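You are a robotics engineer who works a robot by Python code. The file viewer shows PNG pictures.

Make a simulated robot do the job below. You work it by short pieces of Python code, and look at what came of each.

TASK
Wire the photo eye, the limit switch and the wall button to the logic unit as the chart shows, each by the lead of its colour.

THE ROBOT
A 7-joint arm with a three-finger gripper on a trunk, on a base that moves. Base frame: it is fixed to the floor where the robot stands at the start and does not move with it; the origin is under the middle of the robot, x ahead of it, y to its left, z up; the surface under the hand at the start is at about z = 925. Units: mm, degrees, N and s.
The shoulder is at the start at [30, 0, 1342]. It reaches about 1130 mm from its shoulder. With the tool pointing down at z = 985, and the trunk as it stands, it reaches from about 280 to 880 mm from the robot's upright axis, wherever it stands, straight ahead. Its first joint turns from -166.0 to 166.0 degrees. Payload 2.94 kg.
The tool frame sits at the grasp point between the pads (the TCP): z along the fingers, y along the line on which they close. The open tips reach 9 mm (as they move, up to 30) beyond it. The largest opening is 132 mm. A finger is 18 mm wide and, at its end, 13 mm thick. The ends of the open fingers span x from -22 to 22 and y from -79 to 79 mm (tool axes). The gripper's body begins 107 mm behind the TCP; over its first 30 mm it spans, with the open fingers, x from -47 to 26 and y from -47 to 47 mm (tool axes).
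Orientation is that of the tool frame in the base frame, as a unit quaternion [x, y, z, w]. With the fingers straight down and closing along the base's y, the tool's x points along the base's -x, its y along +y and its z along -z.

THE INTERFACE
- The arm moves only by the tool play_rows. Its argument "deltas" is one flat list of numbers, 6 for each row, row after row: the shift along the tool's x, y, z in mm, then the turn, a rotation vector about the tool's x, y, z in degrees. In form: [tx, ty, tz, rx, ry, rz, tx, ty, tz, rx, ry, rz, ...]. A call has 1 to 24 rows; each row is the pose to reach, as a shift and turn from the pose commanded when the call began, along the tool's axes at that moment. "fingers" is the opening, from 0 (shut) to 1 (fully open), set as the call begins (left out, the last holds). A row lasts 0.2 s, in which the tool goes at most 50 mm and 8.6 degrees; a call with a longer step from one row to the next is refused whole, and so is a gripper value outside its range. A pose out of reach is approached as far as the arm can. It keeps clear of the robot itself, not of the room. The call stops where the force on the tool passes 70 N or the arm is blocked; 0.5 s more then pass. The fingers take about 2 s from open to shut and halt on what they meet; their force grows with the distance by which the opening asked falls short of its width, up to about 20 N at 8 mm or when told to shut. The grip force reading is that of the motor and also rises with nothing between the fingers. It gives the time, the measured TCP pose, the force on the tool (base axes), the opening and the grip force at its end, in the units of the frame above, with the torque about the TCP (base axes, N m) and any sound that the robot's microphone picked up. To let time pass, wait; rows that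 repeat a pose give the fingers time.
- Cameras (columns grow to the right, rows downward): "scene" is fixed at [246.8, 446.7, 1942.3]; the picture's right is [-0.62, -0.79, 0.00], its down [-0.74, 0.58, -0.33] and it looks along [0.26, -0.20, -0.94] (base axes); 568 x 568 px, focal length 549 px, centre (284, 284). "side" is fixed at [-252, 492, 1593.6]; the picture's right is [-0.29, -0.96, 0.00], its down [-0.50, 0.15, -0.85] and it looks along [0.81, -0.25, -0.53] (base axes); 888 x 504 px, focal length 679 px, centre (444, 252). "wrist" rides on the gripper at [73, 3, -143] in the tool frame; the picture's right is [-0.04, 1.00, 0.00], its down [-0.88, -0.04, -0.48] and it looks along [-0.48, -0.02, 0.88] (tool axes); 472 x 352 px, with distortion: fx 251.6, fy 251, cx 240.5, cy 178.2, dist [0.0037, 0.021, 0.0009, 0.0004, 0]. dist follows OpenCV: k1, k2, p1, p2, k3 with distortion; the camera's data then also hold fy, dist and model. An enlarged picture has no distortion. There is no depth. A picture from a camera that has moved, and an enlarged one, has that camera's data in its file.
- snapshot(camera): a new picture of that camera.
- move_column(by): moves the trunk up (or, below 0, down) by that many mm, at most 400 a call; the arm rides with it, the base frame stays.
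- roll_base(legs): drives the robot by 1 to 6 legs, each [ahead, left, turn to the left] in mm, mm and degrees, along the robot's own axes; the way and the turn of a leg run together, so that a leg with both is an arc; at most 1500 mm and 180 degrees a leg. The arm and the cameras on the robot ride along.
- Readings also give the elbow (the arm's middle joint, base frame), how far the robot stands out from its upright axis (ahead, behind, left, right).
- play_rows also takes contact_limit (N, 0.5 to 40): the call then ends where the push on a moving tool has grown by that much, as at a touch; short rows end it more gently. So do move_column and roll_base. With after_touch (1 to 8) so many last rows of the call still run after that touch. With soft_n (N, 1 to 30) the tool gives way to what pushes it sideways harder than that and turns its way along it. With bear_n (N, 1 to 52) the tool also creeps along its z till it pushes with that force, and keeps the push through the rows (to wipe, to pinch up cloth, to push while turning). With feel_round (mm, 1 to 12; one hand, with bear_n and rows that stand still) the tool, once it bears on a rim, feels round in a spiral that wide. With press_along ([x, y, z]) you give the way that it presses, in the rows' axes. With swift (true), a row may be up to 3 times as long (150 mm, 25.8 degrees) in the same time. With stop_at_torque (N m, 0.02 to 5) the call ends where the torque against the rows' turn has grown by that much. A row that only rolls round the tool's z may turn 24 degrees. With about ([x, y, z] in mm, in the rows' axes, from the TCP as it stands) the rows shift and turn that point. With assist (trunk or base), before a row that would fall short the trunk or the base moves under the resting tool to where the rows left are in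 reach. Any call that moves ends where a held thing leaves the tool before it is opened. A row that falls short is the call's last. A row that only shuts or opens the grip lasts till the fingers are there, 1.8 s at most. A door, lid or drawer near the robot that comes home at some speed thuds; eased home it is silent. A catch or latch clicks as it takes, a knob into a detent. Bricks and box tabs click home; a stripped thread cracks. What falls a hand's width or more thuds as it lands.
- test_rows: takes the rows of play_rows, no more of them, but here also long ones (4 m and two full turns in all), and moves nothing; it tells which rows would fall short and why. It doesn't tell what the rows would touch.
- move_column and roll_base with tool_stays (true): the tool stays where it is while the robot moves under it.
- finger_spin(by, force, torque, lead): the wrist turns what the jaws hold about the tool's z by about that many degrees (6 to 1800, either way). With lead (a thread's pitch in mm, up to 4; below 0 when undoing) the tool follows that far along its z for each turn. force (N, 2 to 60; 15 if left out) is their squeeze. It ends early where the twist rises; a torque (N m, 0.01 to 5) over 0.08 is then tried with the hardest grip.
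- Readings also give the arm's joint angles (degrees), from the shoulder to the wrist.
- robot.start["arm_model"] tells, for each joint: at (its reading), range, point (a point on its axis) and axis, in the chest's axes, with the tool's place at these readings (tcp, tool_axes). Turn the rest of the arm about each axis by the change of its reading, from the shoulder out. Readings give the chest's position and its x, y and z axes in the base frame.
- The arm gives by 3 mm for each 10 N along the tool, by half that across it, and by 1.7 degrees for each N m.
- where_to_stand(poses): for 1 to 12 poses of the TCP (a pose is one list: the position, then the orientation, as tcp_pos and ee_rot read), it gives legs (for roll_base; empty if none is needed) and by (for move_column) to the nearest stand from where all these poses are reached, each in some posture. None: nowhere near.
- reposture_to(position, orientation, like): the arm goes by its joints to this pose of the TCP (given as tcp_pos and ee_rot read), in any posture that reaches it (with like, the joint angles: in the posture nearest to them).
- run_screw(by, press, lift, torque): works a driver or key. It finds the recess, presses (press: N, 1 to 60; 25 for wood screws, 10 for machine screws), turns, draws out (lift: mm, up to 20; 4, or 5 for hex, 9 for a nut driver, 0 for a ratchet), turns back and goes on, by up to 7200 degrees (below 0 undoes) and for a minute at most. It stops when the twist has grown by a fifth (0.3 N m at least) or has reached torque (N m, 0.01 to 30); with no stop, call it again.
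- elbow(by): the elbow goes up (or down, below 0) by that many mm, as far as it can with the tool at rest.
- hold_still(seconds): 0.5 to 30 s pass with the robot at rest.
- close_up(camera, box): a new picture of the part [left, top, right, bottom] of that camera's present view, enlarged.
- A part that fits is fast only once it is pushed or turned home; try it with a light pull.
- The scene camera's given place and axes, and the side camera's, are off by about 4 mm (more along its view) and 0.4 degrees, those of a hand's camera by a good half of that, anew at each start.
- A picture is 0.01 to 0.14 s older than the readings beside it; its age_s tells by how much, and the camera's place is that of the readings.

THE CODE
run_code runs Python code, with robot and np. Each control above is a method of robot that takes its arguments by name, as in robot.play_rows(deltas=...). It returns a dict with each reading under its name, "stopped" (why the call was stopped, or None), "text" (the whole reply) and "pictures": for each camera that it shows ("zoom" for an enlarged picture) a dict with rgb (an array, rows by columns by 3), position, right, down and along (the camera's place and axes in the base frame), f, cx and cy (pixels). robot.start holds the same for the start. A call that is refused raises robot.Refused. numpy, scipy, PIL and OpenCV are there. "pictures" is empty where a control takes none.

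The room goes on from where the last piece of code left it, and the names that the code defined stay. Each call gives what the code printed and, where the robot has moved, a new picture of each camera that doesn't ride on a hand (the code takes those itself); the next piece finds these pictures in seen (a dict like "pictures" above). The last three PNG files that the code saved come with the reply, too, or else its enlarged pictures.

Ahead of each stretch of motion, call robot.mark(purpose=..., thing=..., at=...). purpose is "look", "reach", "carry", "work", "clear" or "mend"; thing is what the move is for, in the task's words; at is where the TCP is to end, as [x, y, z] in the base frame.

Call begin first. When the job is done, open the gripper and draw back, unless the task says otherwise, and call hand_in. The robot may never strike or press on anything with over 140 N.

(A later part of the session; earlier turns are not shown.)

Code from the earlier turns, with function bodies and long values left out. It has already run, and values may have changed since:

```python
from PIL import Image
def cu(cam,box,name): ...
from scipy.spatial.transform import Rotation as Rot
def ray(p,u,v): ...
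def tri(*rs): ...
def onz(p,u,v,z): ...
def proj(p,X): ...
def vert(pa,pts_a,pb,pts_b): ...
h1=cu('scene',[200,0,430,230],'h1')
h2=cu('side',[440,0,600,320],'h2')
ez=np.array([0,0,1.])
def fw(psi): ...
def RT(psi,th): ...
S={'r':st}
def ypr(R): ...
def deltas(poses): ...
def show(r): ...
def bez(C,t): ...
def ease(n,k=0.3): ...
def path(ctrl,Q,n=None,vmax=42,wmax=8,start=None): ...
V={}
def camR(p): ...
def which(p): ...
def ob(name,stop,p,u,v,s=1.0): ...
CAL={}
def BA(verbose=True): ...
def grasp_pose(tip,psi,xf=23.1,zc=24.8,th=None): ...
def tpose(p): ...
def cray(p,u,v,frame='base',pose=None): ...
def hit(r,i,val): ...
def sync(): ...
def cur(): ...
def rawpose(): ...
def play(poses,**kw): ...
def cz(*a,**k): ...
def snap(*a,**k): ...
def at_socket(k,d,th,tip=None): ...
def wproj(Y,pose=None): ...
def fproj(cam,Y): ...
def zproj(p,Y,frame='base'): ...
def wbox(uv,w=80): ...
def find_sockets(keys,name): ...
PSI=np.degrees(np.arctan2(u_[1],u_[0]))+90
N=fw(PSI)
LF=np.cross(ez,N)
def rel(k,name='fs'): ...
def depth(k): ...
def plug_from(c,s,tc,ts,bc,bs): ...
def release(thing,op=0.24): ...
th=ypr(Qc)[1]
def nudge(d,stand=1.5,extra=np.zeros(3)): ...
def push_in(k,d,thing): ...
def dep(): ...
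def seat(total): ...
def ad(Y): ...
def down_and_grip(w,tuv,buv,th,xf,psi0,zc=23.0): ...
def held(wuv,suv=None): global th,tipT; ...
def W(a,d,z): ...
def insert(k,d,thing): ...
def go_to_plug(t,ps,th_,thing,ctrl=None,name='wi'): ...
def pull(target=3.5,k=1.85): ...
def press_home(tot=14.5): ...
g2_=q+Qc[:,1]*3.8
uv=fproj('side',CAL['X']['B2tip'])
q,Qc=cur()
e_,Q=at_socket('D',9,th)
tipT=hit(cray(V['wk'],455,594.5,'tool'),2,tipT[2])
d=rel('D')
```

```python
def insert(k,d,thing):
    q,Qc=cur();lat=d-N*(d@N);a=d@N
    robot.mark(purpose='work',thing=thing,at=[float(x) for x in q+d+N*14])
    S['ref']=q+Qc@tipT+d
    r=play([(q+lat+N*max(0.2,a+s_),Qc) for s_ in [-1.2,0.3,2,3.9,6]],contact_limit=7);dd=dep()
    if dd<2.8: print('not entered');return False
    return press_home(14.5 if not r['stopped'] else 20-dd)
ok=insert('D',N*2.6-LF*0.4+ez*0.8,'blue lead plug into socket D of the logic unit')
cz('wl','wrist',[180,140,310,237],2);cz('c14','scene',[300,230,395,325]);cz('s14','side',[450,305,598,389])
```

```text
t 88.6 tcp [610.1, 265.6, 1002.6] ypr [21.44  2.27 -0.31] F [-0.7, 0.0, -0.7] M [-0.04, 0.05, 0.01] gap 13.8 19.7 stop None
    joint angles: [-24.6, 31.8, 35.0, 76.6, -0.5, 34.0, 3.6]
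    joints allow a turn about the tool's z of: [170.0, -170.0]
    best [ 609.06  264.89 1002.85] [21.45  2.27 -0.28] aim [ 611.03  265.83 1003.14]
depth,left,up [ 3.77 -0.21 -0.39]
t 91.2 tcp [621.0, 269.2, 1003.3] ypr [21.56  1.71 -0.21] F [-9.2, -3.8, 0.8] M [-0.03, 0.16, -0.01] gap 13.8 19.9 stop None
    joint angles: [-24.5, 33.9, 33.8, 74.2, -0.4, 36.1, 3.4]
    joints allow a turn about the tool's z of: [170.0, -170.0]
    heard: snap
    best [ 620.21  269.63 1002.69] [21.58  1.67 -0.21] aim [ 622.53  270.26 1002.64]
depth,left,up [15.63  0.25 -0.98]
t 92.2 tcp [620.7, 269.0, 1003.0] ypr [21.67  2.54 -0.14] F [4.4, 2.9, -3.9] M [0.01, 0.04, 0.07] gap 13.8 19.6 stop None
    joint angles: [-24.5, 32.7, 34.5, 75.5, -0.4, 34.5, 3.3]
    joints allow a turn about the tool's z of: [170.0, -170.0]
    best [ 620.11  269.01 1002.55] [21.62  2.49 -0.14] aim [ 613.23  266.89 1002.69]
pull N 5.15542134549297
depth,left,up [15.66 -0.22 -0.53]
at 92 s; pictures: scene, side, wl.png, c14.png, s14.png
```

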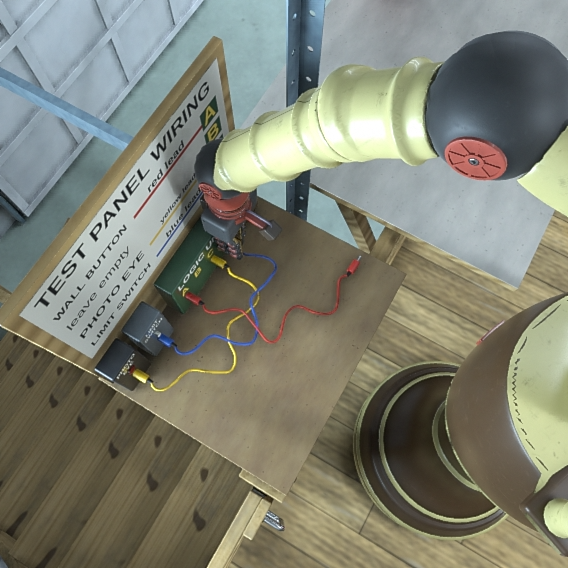

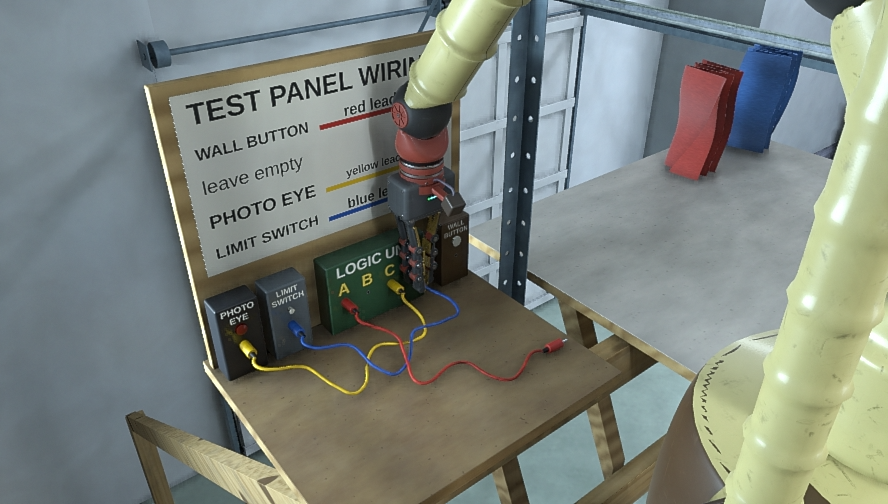

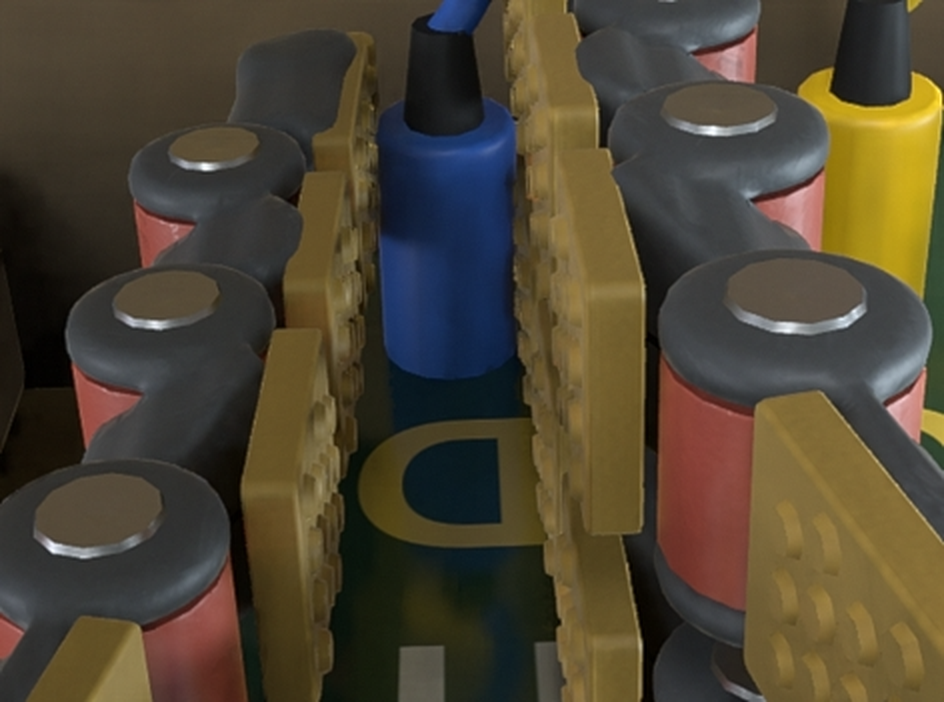

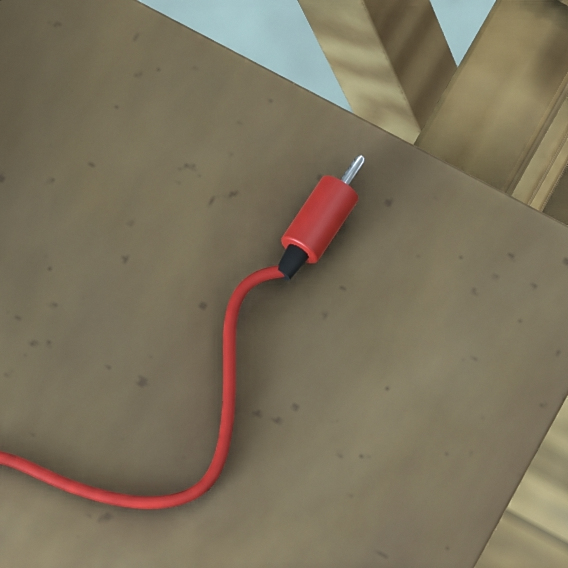

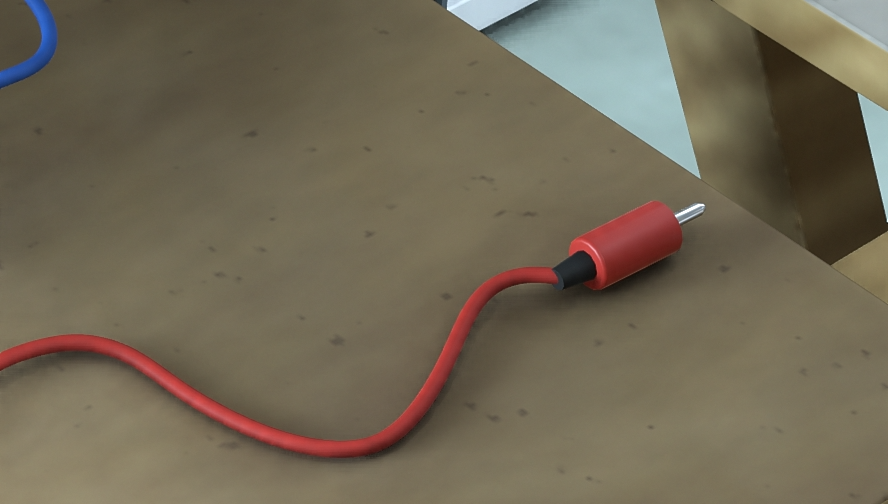

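```python
tR,psR=plug_from(V['c14'],V['s14'],(362,156),(705,207),(286,273),(557,280))
r=release('blue lead plug in socket D',op=0.2)
g,Q=grasp_pose(tR,psR,xf=25.5,zc=24.0,th=5.5)
robot.mark(purpose='reach',thing='right plug of the red lead',at=[float(x) for x in g])
q,Qc=cur();pre=g+ez*22
r=play(path([q+ez*30-N*50,pre+ez*80,pre],Q,vmax=38),fingers=0.25)
cz('wi','wrist',[180,110,310,207],2);uv=fproj('scene',CAL['X']['WB']+ez*20);cz('cwb','scene',[uv[0]-25,uv[1]-25,uv[0]+25,uv[1]+25]);uv=fproj('side',CAL['X']['WB']+ez*20);cz('swb','side',[uv[0]-44,uv[1]-25,uv[0]+44,uv[1]+25])
```

```text
tip [469.45  78.54 931.01] [0.18, 0.18] back [453.97 125.57 931.11] [0.54, 0.54] psi -71.77520805377421 len 49.51570281149477
t 95.1 tcp [612.7, 265.5, 1033.3] ypr [21.31  2.27 -0.31] F [-0.3, -0.1, -0.2] M [0.01, 0.02, 0.01] gap 26.5 0.1 stop None
    joint angles: [-24.7, 29.6, 33.9, 77.3, -0.6, 36.6, 3.7]
    joints allow a turn about the tool's z of: [170.0, -170.0]
    best [ 612.17  265.88 1033.37] [21.4   2.22 -0.29] aim [ 613.6   266.46 1032.55]
t 98.5 tcp [455.5, 117.5, 975.5] ypr [-71.83   5.34   0.05] F [-0.3, 0.5, 0.1] M [0.01, 0.01, 0.0] gap 32.5 0.1 stop None
    joint angles: [-18.6, 11.0, 52.9, 97.3, -16.6, 19.2, 106.2]
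    joints allow a turn about the tool's z of: [70.0, -290.0]
    best [455.11 117.42 975.19] [-71.82   5.4    0.04] aim [456.38 118.25 977.1 ]
at 99 s; pictures: scene, side, wi.png, cwb.png, swb.png
```

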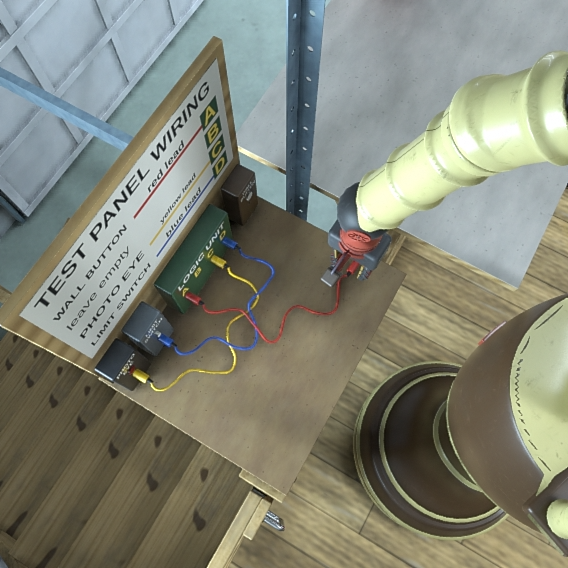

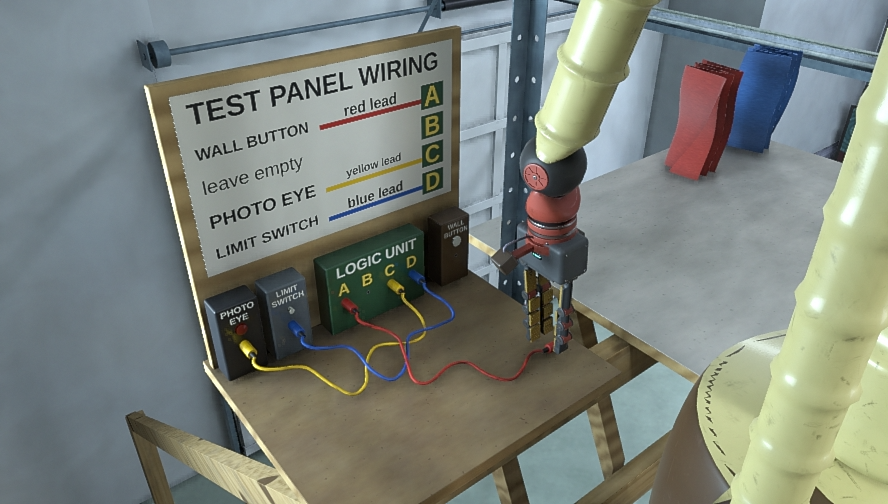

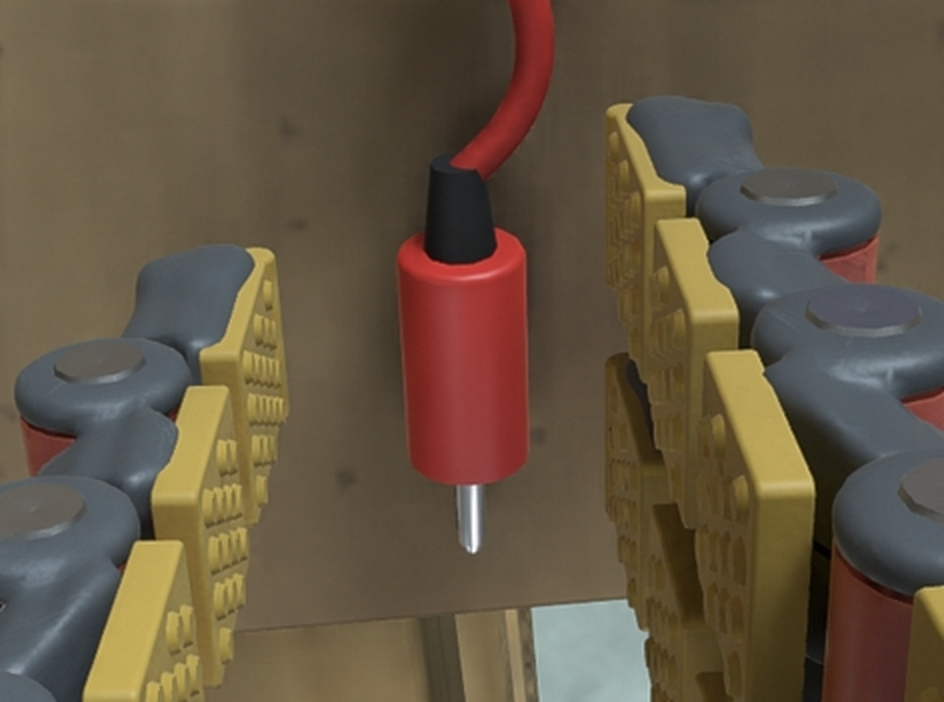

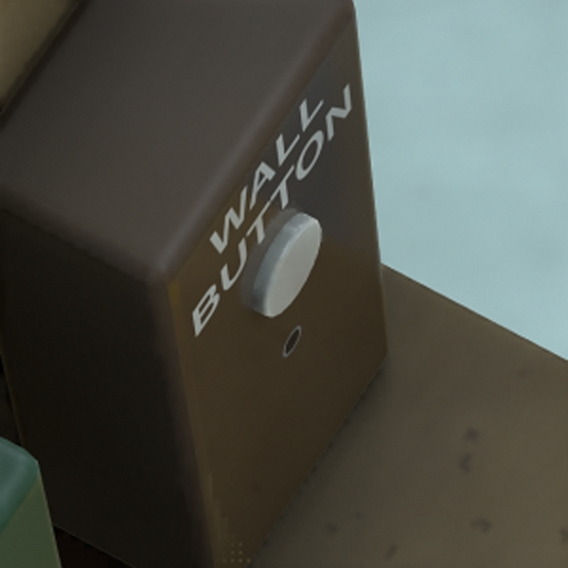

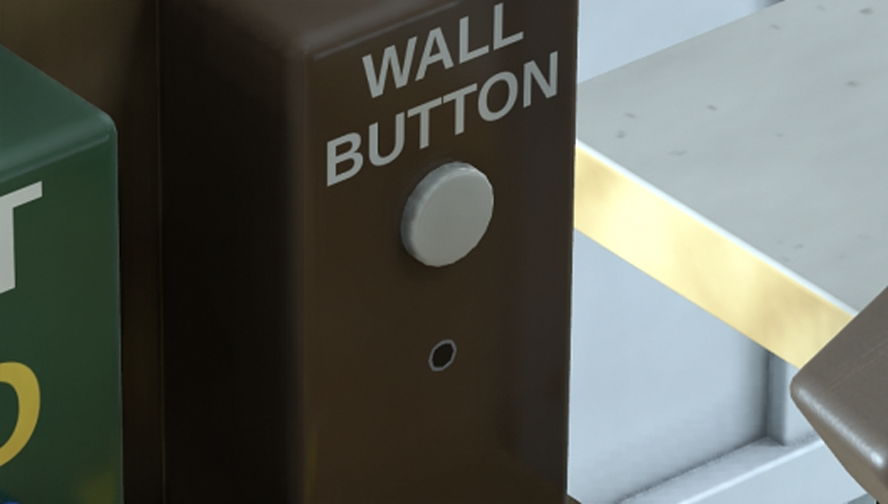

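```python
def vertc(pa,pts_a,pb,pts_b):
    rows=[];rhs=[]
    for p,pts in((pa,pts_a),(pb,pts_b)):
        for uv in pts:
            o,d=cray(p,*uv);n=np.array([-d[1],d[0]]);n/=np.linalg.norm(n);rows.append(n);rhs.append(n@o[:2])
    return np.r_[np.linalg.lstsq(np.array(rows),np.array(rhs),rcond=None)[0],1000]
POST=[vertc(h1,[(216,10),(212,500)],h2,[(432,10),(410,450)]),vertc(h1,[(249,10),(233,500)],h2,[(461,10),(432,450)]),vertc(h1,[(310,10),(267,500)],h2,[(488,10),(452,450)])]
print([ad(p) for p in POST],ad(CAL['X']['WB']))
print('button',ad(tri(cray(V['cwb'],293,267),cray(V['swb'],452,217))[0]),ad(tri(cray(V['cwb'],292,341.5),cray(V['swb'],442.5,355.5))[0]))
print(down_and_grip(V['wi'],(473,551),(456,163),5.0,25.0,psR,zc=24.2))
```

```text
[array([437.24,  50.76,  75.7 ]), array([472.36,  50.6 ,  75.7 ]), array([469.94,  84.73,  75.7 ])] [382.82  -0.    55.07]
button [382.9    2.08  82.98] [382.64   0.12  54.88]
[469.92  78.01 931.21] -71.95452152897046 -71.77520805377421 50.20802637397487
t 99.9 tcp [458.1, 116.8, 955.7] ypr [-71.67   5.43   0.11] F [1.2, 0.5, 1.2] M [0.03, -0.01, 0.01] gap 32.5 0.1 stop None
    joint angles: [-18.4, 13.2, 54.1, 95.4, -17.8, 17.7, 107.1]
    joints allow a turn about the tool's z of: [70.0, -300.0]
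    best [457.36 117.03 956.26] [-71.62   5.37   0.15] aim [457.13 117.07 955.32]
left over [ 0.2  -0.21  0.93]
t 102.4 tcp [457.1, 116.8, 955.3] ypr [-71.68   4.9   -0.13] F [-1.1, 0.4, 2.1] M [-0.09, -0.02, -0.03] gap 13.9 19.6 stop None
    mean force: [0.1, 0.36, 0.56]
    joint angles: [-18.2, 13.7, 53.6, 95.4, -16.5, 17.8, 105.7]
    joints allow a turn about the tool's z of: [70.0, -300.0]
    best [457.1  117.19 955.05] [-71.7    4.94  -0.16] aim [457.13 117.07 955.06]
True
at 103 s; pictures: scene, side, wg_.png, sg_.png
```

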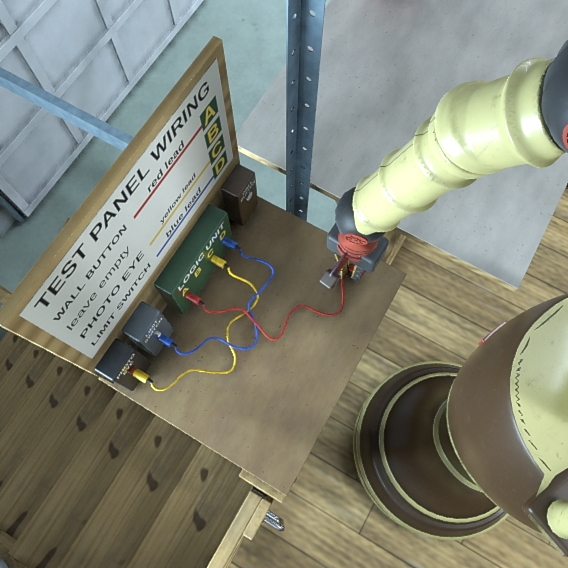

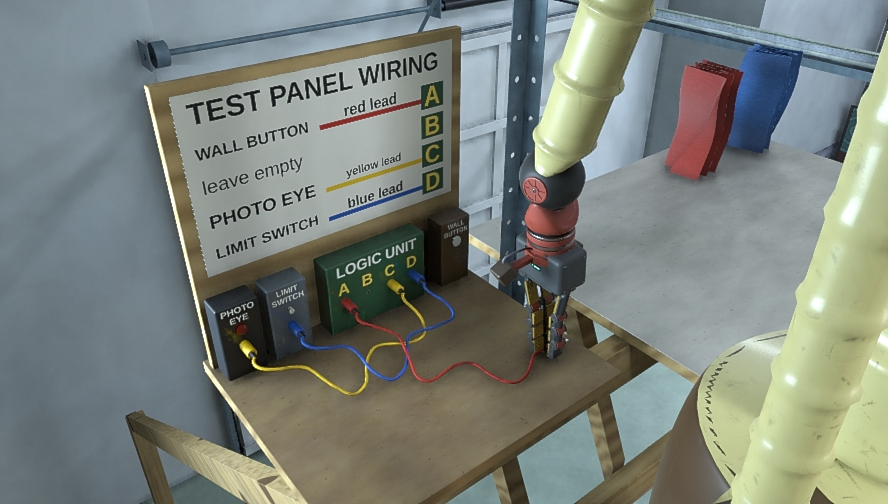

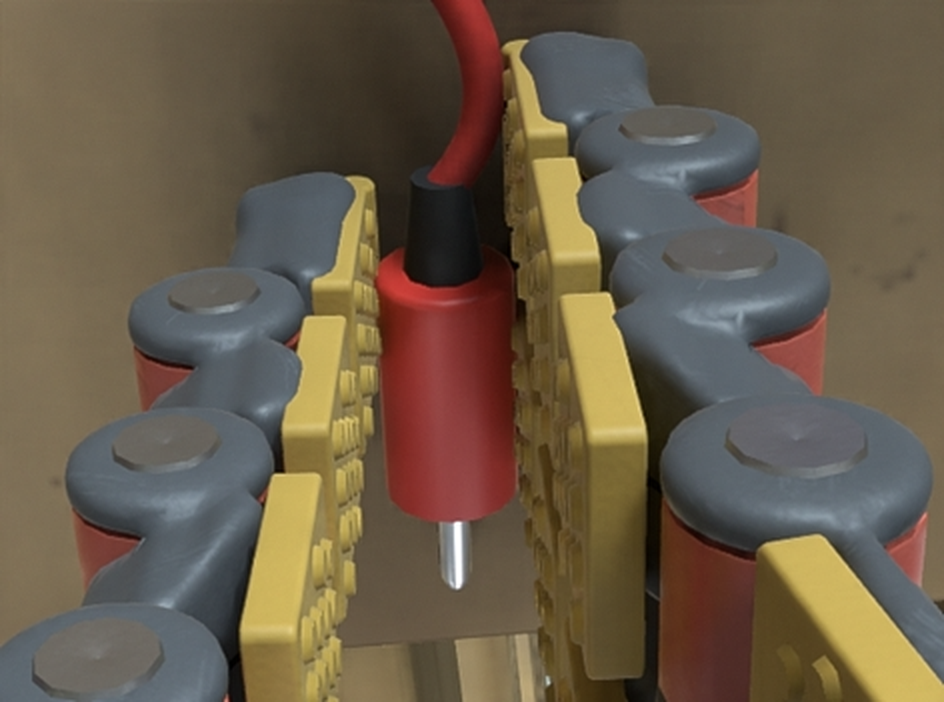

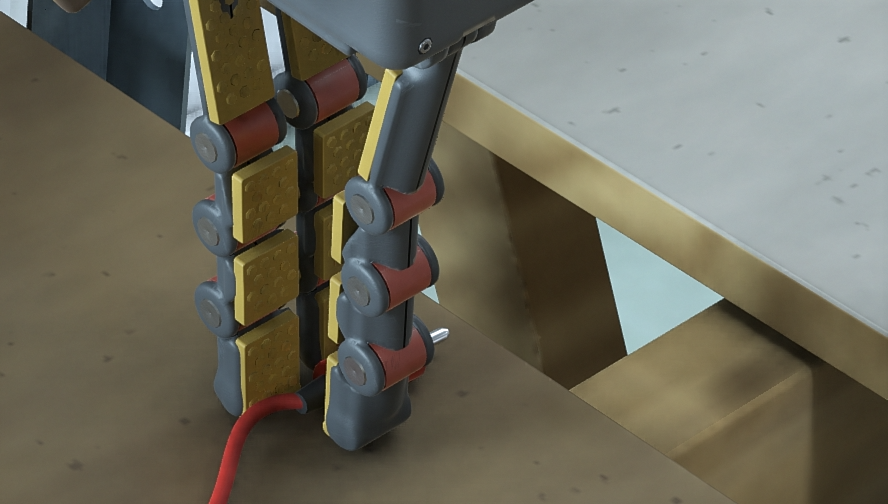

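```python
held((457,588),(448,332))
q,Qc=cur();Q=Rot.from_rotvec(N*np.radians(-8)).as_matrix()@RT(PSI,th)
e_=CAL['X']['WB']-N*10-Q@tipT
pp=path([q+ez*55+N*10,W(365,170,1020),e_-N*50+ez*1,e_+ez*.8],Q,n=18)
rv=Rot.from_matrix(Q@Qc.T).as_rotvec();es=np.r_[ease(15,0.25),1,1,1]
pp=[(p,Rot.from_rotvec(rv*s_).as_matrix()@Qc) for (p,_),s_ in zip(pp,es)]
pts=np.array([[*(POST[i][:2]*(1-t)+POST[i+1][:2]*t),z] for i in(0,1) for t in np.linspace(0,1,4) for z in np.arange(930,1500,10)])
def clear(p,R):
    L=(pts-p)@R
    def box(lo,hi): return np.linalg.norm(np.maximum(0,np.maximum(np.array(lo)-L,L-np.array(hi))),axis=1).min()
    m=(L[:,2]>-330)&(L[:,2]<-170)
    return min(box([-50,-50,-175],[30,50,-107]),box([20,-22,-175],[95,25,-120]),box([-24,-42,-107],[24,42,-50]),box([-24,-31,-50],[24,31,30]),(np.linalg.norm(L[m,:2],axis=1)-52).min())
cl=[clear(*x) for x in pp];print(np.round(cl),clear(e_+N*24,Q),np.degrees(np.linalg.norm(rv))*np.diff(es).max())
print(robot.test_rows(deltas=deltas(pp+[(e_+N*30,Q)]))['text'])
if min(cl)>14:
    robot.mark(purpose='carry',thing='red lead plug to the wall button socket',at=[float(x) for x in e_+N*24])
    r=play(pp)
    d=rel('WB');cz('wk','wrist',[180,120,310,217],2);cz('sk','side',[330,100,650,340])
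```

```text
[-40.28  -0.46  28.34] [0.16, 0.16]
[-39.84  -0.42  27.37] [-40.15  -0.47  27.86] 4.938942599803651
[113. 111. 109. 107. 106. 103.  99.  92.  77.  61.  51.  36.  24.  24.  24.  24.  23.  23.] 23.46973691239577 7.584410750989727
every row is in reach
t 106.9 tcp [627.1, 175.3, 1004.4] ypr [21.36  5.4  -8.25] F [0.4, 0.3, -1.0] M [0.01, 0.0, 0.02] gap 13.9 19.7 stop None
    joint angles: [-19.8, 30.2, 33.3, 83.8, -17.2, 27.9, 13.0]
    joints allow a turn about the tool's z of: [160.0, -180.0]
    best [ 626.74  175.49 1004.04] [21.36  5.26 -8.24] aim [ 627.08  176.28 1004.17]
by pose: ahead,left,up [10.49  0.73 -0.89]
  seen-model WB [-0.66 -0.44 -0.51]
by sight: ahead,left,up [ 9.89  0.34 -1.35]
at 107 s; pictures: scene, side, fs.png, wk.png, sk.png
```

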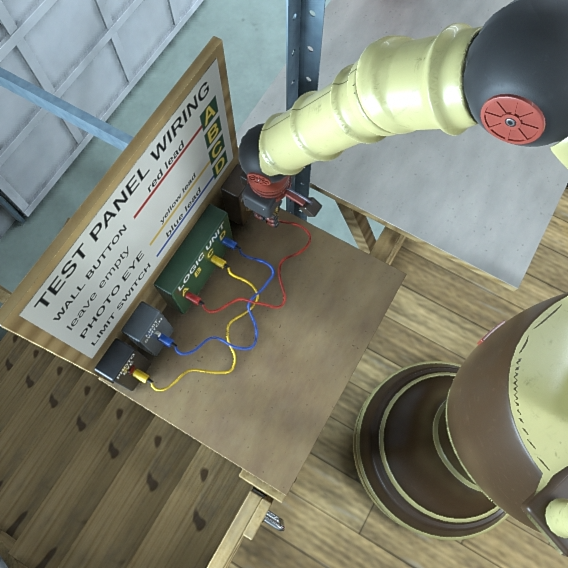

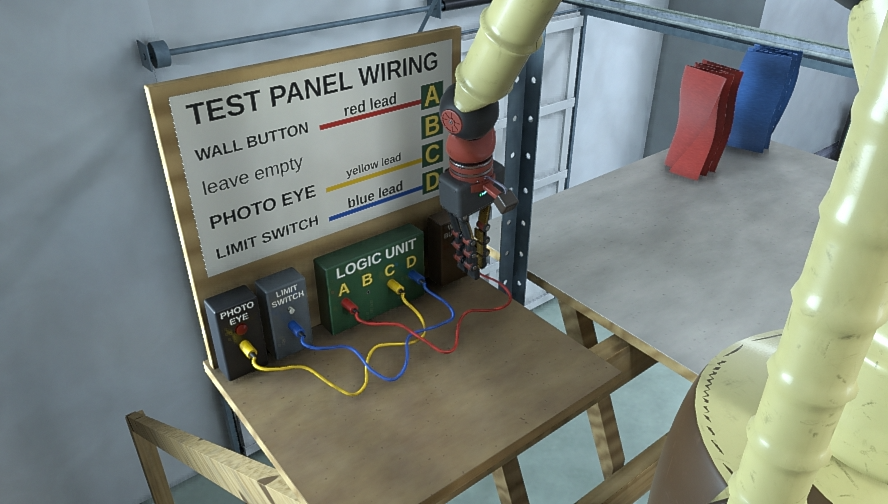

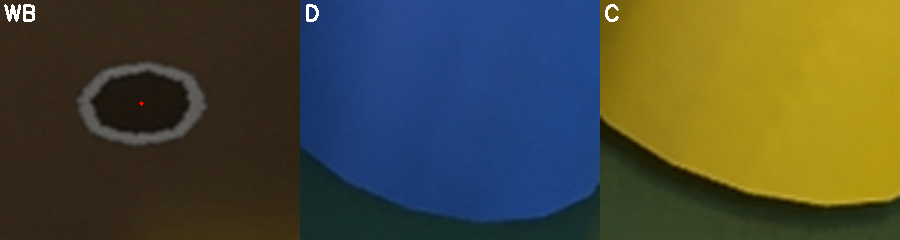

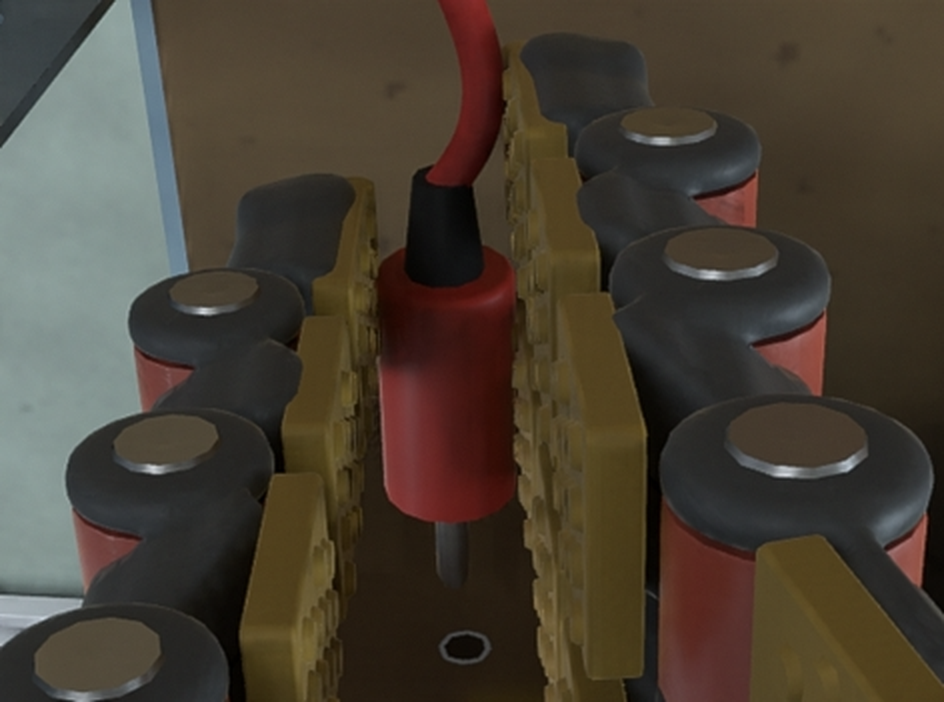

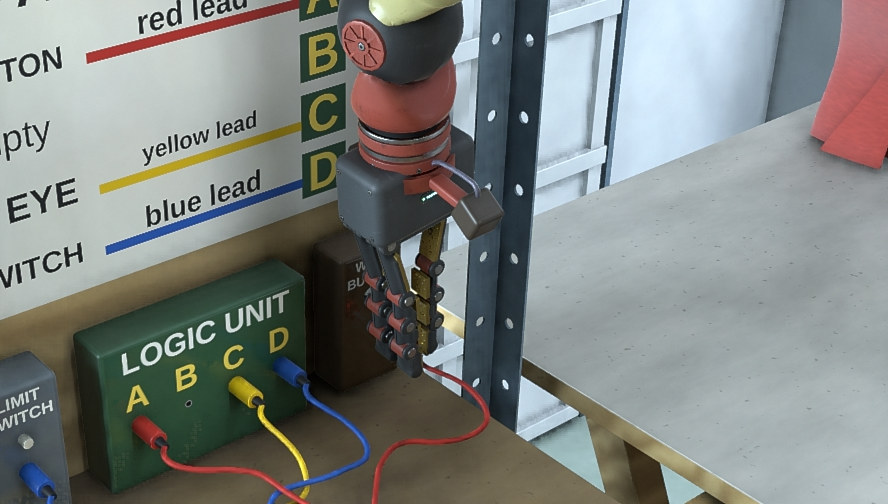

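```python
tipT=hit(cray(V['wk'],454,588,'tool'),2,tipT[2])
r=nudge(N*10+LF*0.2-ez*0.2,stand=2.5)
d=rel('WB');p=cz('we','wrist',[205,170,285,230],2)
im=p['rgb'][250:550,330:560].astype(float);im=np.clip((im-im.min())*3.5,0,255).astype(np.uint8);Image.fromarray(im).resize((690,900),Image.LANCZOS).save('we2.png')
```

```text
t 108.0 tcp [634.8, 178.8, 1005.8] ypr [21.36  5.4  -8.25] F [0.3, 0.3, 0.1] M [0.02, 0.0, -0.02] gap 13.9 19.9 stop None
    joint angles: [-19.8, 31.0, 32.8, 82.8, -16.8, 28.6, 12.6]
    joints allow a turn about the tool's z of: [160.0, -180.0]
    best [ 634.22  179.33 1006.01] [21.4   5.3  -8.25] aim [ 633.65  178.42 1003.84]
by pose: ahead,left,up [ 2.12  0.18 -2.93]
by sight: ahead,left,up [ 2.12  0.18 -2.93]
at 108 s; pictures: scene, side, fs.png, we.png, we2.png
```

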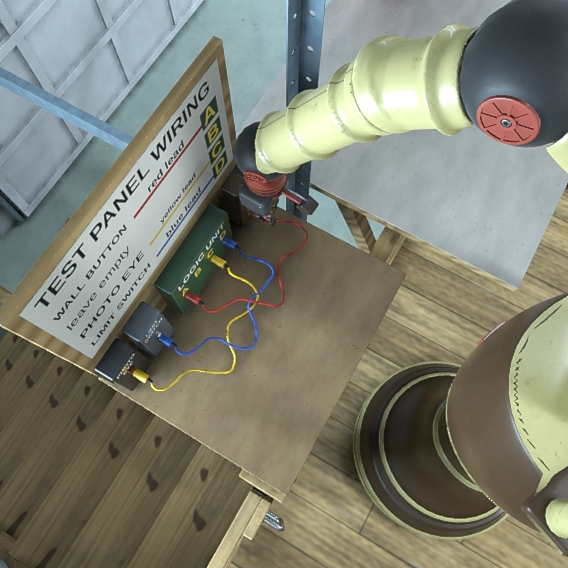

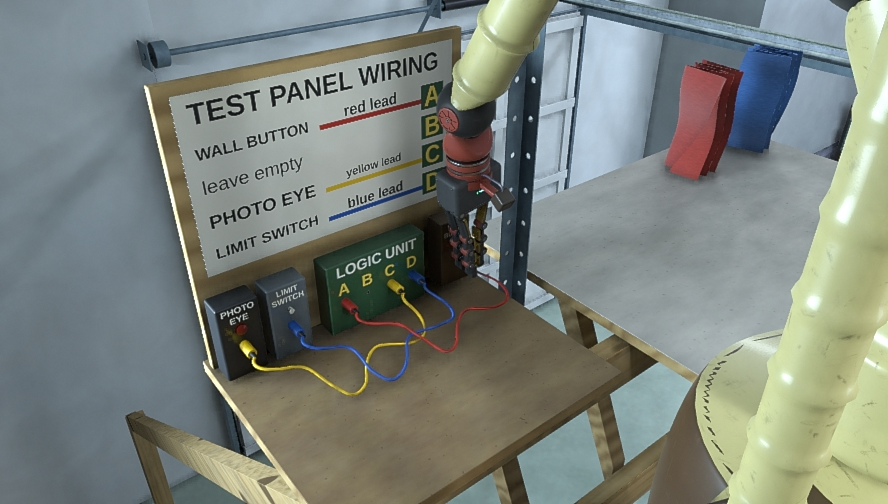

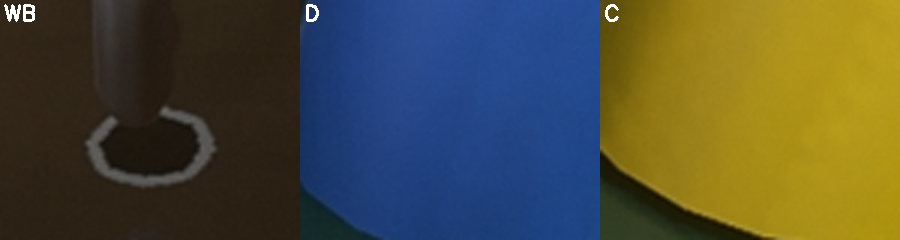

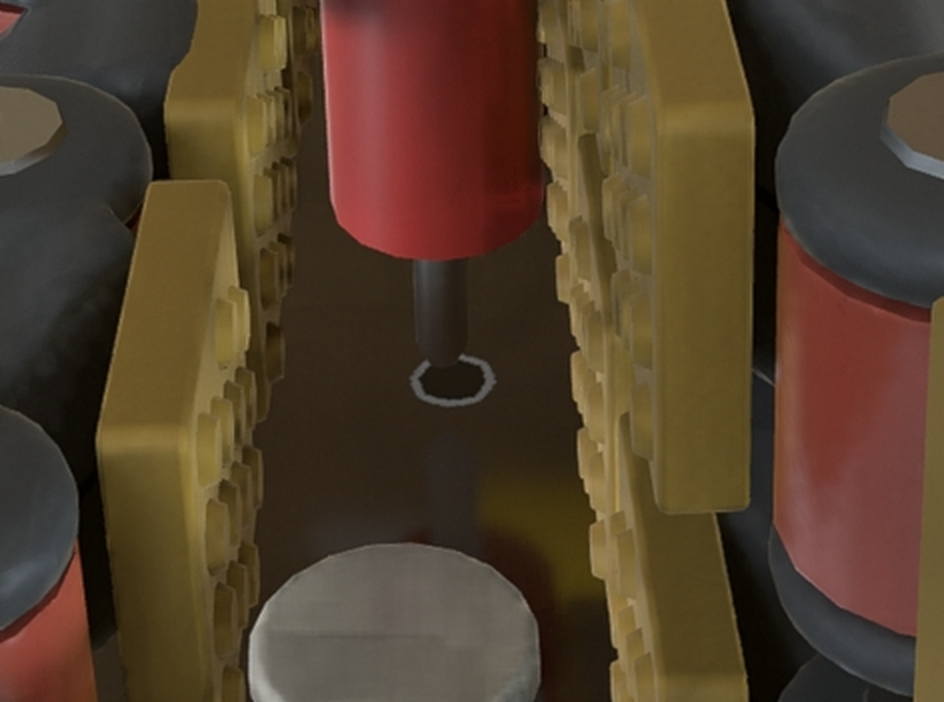

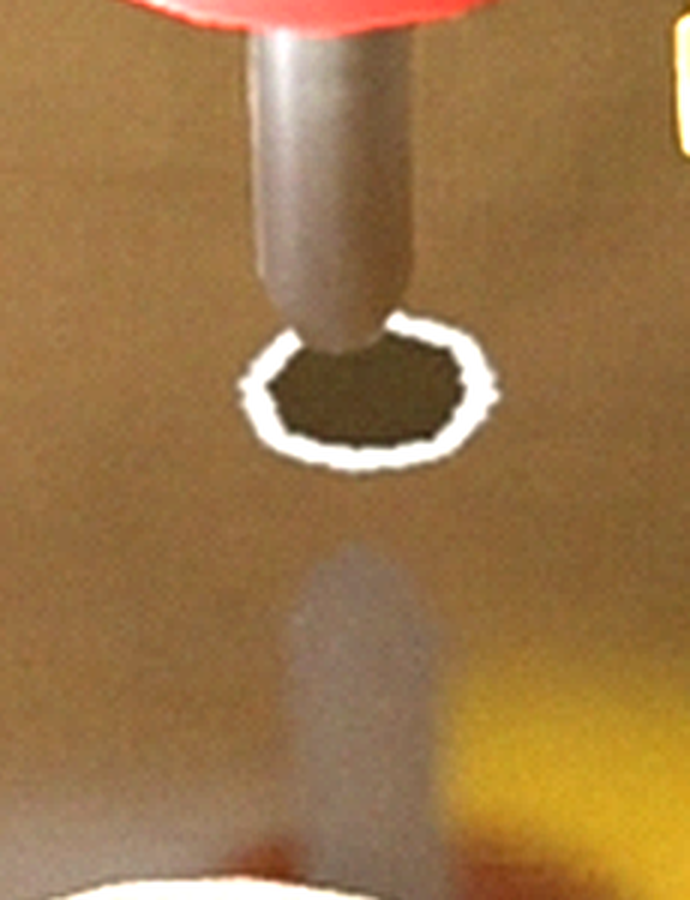

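```python
q,Qc=cur();t=q+LF*0.3-ez*2.4+N*1.0
r=play([(t,Qc)]*2,contact_limit=4)
d=rel('WB');p=cz('we','wrist',[205,170,285,230],2)
im=p['rgb'][250:550,330:560].astype(float);im=np.clip((im-im.min())*3.5,0,255).astype(np.uint8);Image.fromarray(im).resize((690,900),Image.LANCZOS).save('we2.png')
```

```text
t 108.7 tcp [636.0, 179.2, 1001.5] ypr [21.51  5.18 -8.1 ] F [-0.3, -0.2, 0.0] M [0.01, 0.05, 0.0] gap 13.9 19.8 stop None
    joint angles: [-19.9, 31.4, 32.8, 82.4, -16.9, 28.6, 12.7]
    joints allow a turn about the tool's z of: [160.0, -180.0]
    best [ 634.7   180.33 1001.8 ] [21.48  5.22 -8.17] aim [ 635.04  179.98 1003.61]
by pose: ahead,left,up [ 1.33 -0.66  1.35]
  seen-model WB [ 0.    0.84 -0.14]
by sight: ahead,left,up [1.33 0.1  1.22]
at 109 s; pictures: scene, side, fs.png, we.png, we2.png
```

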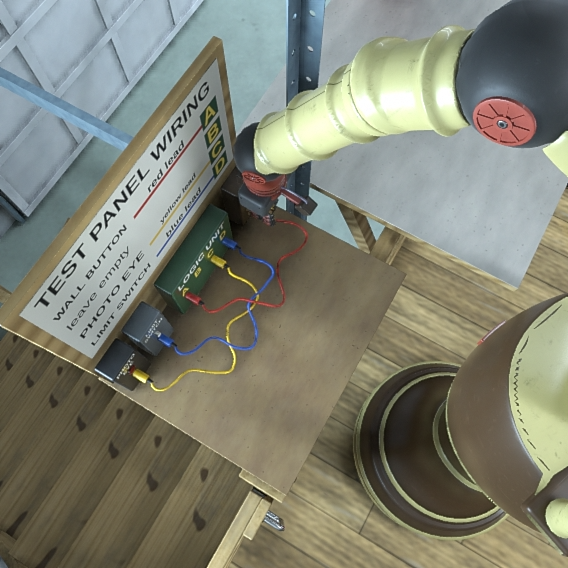

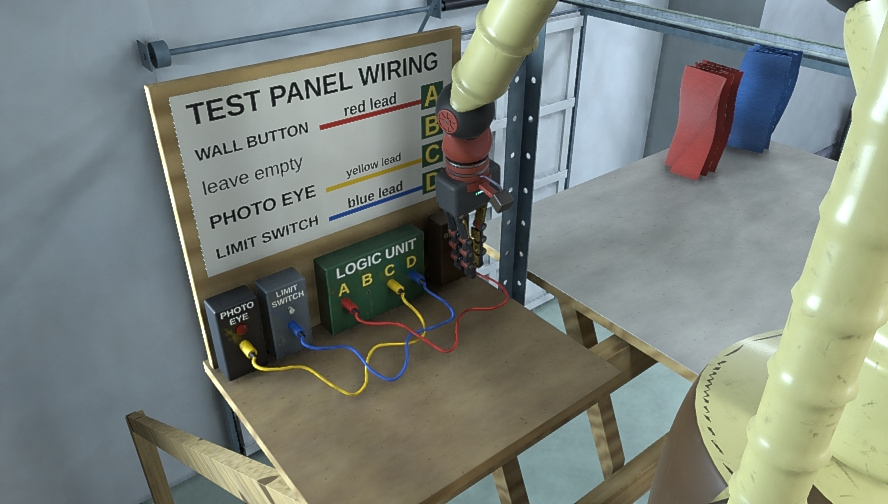

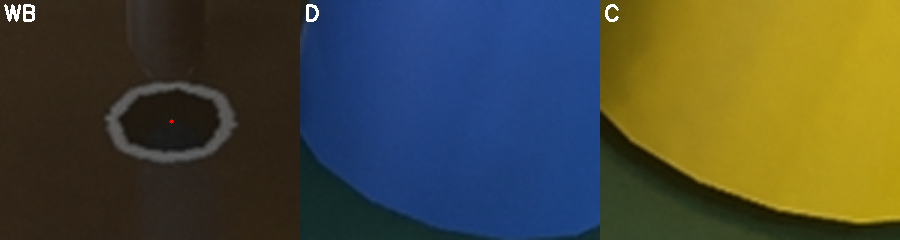

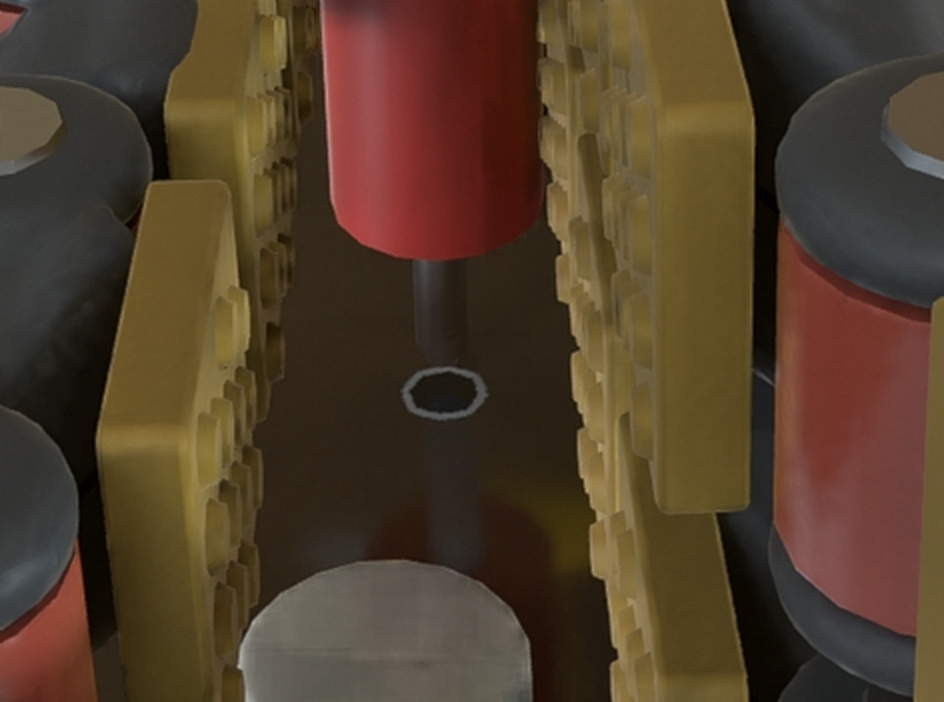

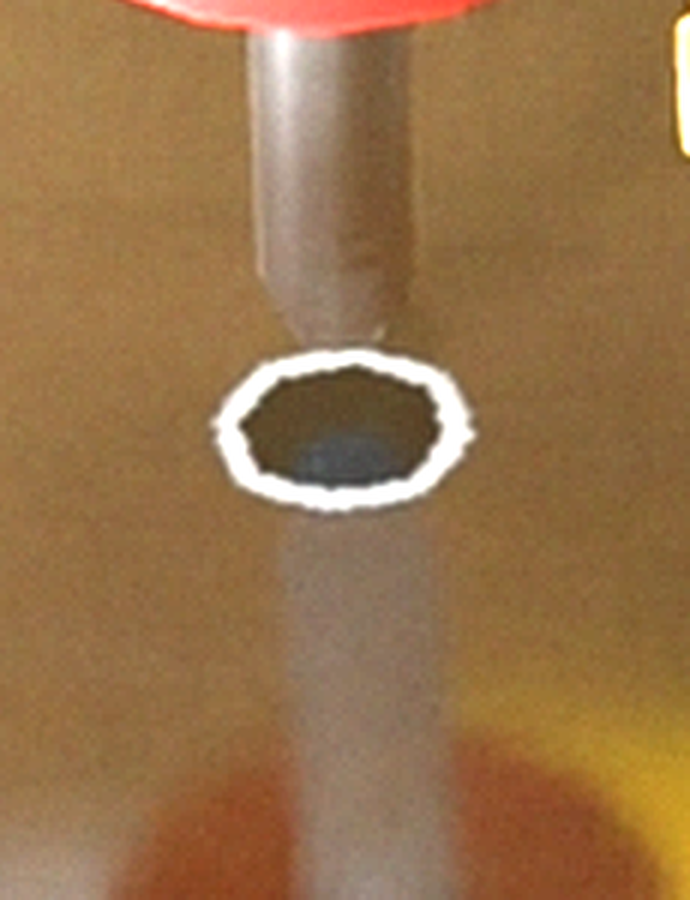

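```python
ok=insert('WB',N*1.2+LF*0.15+ez*1.1,'red lead plug into the wall button socket')
cz('wl','wrist',[180,140,310,237],2);uv=fproj('side',CAL['X']['WB']);cz('sl','side',[uv[0]-64,uv[1]-50,uv[0]+84,uv[1]+34])
```

```text
t 110.2 tcp [640.4, 181.6, 1002.2] ypr [21.63  5.17 -8.11] F [-2.8, 1.1, -1.2] M [0.01, 0.15, 0.1] gap 13.9 20.0 stop None
    joint angles: [-19.7, 32.2, 32.2, 81.5, -16.0, 29.5, 11.5]
    joints allow a turn about the tool's z of: [160.0, -180.0]
    best [ 640.42  182.34 1002.55] [21.65  5.04 -8.1 ] aim [ 641.35  183.11 1002.9 ]
depth,left,up [ 4.79 -0.23 -0.48]
t 112.1 tcp [650.3, 186.2, 1001.8] ypr [21.29  4.68 -8.34] F [-7.5, -6.0, 2.4] M [-0.12, 0.1, -0.1] gap 13.9 20.4 stop None
    joint angles: [-20.1, 34.1, 31.2, 79.3, -15.9, 31.3, 11.8]
    joints allow a turn about the tool's z of: [160.0, -180.0]
    heard: snap
    best [ 650.34  185.95 1001.84] [21.28  4.67 -8.39] aim [ 653.69  188.21 1002.19]
depth,left,up [15.16 -0.93 -1.44]
t 113.1 tcp [650.0, 185.9, 1001.4] ypr [21.39  5.28 -8.23] F [3.9, -0.9, -0.8] M [-0.07, -0.02, -0.04] gap 13.9 20.0 stop None
    joint angles: [-20.0, 33.1, 31.8, 80.3, -16.5, 29.9, 12.3]
    joints allow a turn about the tool's z of: [160.0, -180.0]
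    best [ 649.06  186.42 1001.8 ] [21.42  5.26 -8.3 ] aim [ 643.54  183.28 1001.84]
pull N 3.301418569655367
depth,left,up [14.4   0.17 -1.06]
at 113 s; pictures: scene, side, wl.png, sl.png
```

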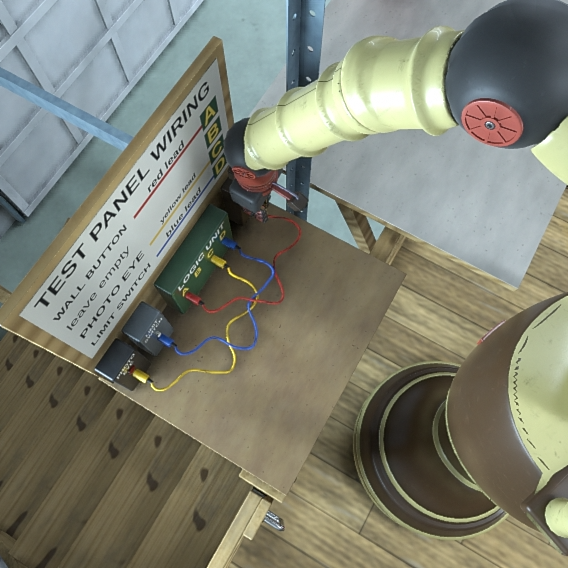

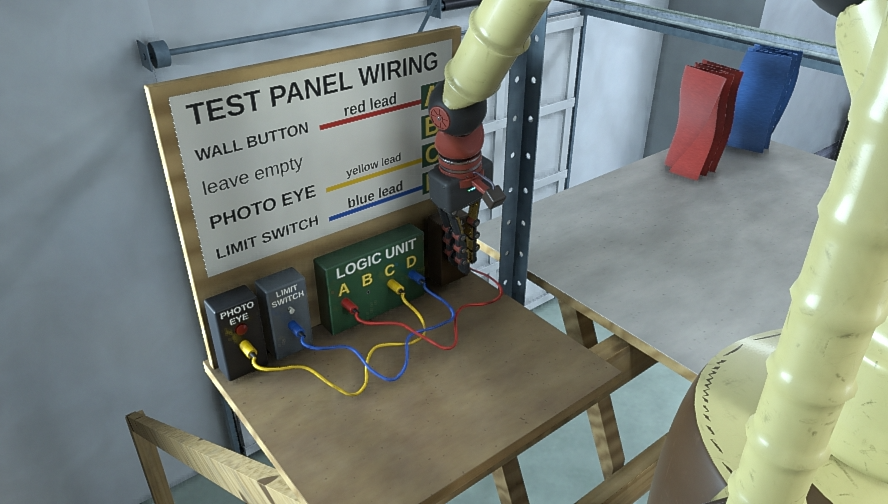

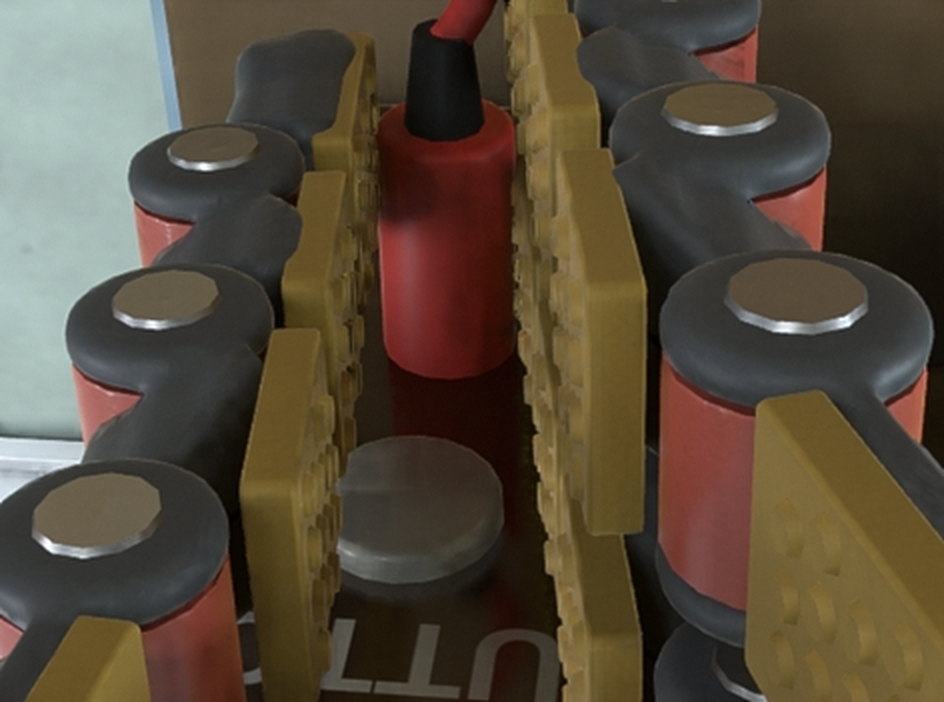

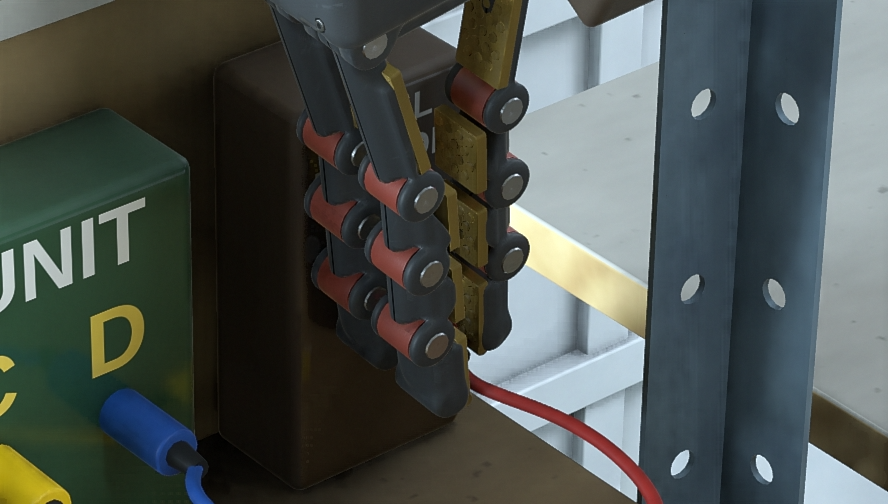

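```python
q,Qc=cur();up=-Qc[:,2];end=W(330,215,1190)
robot.mark(purpose='clear',thing='red lead plug in the wall button',at=[float(x) for x in end])
first=[(q,Qc),(q+up*4,Qc),(q+up*15-N*2,Qc),(q+up*30-N*7+LF*2,Qc),(q+up*48-N*18+LF*8,Qc),(q+up*68-N*34+LF*17,Qc),(q+up*86-N*54+LF*26,Qc),(q+up*100-N*72+LF*32,Qc)]
print([round(clear(*x)) for x in first])
r=play(first,fingers=0.2)
r=play(path([end],RT(PSI,2),n=7),fingers=1.0)
cz('f1','side',[190,190,530,410]);cz('f2','scene',[85,160,325,400],2);cz('f3','side',[160,20,480,290])
```

```text
[25, 25, 27, 31, 40, 52, 65, 75]
t 116.2 tcp [554.7, 199.9, 1101.3] ypr [21.23  5.5  -8.38] F [-0.1, 0.0, -0.4] M [-0.01, 0.01, 0.04] gap 26.8 0.1 stop None
    joint angles: [-24.8, 15.1, 33.2, 95.2, -16.2, 32.3, 16.5]
    joints allow a turn about the tool's z of: [160.0, -190.0]
    best [ 554.11  199.01 1100.96] [21.31  5.46 -8.38] aim [ 556.64  199.97 1100.34]
t 118.1 tcp [460.5, 161.6, 1191.6] ypr [21.79  1.89  0.1 ] F [0.1, 0.0, -0.2] M [0.02, 0.02, 0.03] gap 132.0 0.0 stop None
    joint angles: [-20.4, -1.2, 30.1, 109.4, 0.2, 39.6, -1.6]
    joints allow a turn about the tool's z of: [170.0, -170.0]
    best [ 459.89  161.8  1190.84] [21.75  1.89  0.1 ] aim [ 457.82  162.44 1190.  ]
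at 118 s; pictures: scene, side, f1.png, f2.png, f3.png
```

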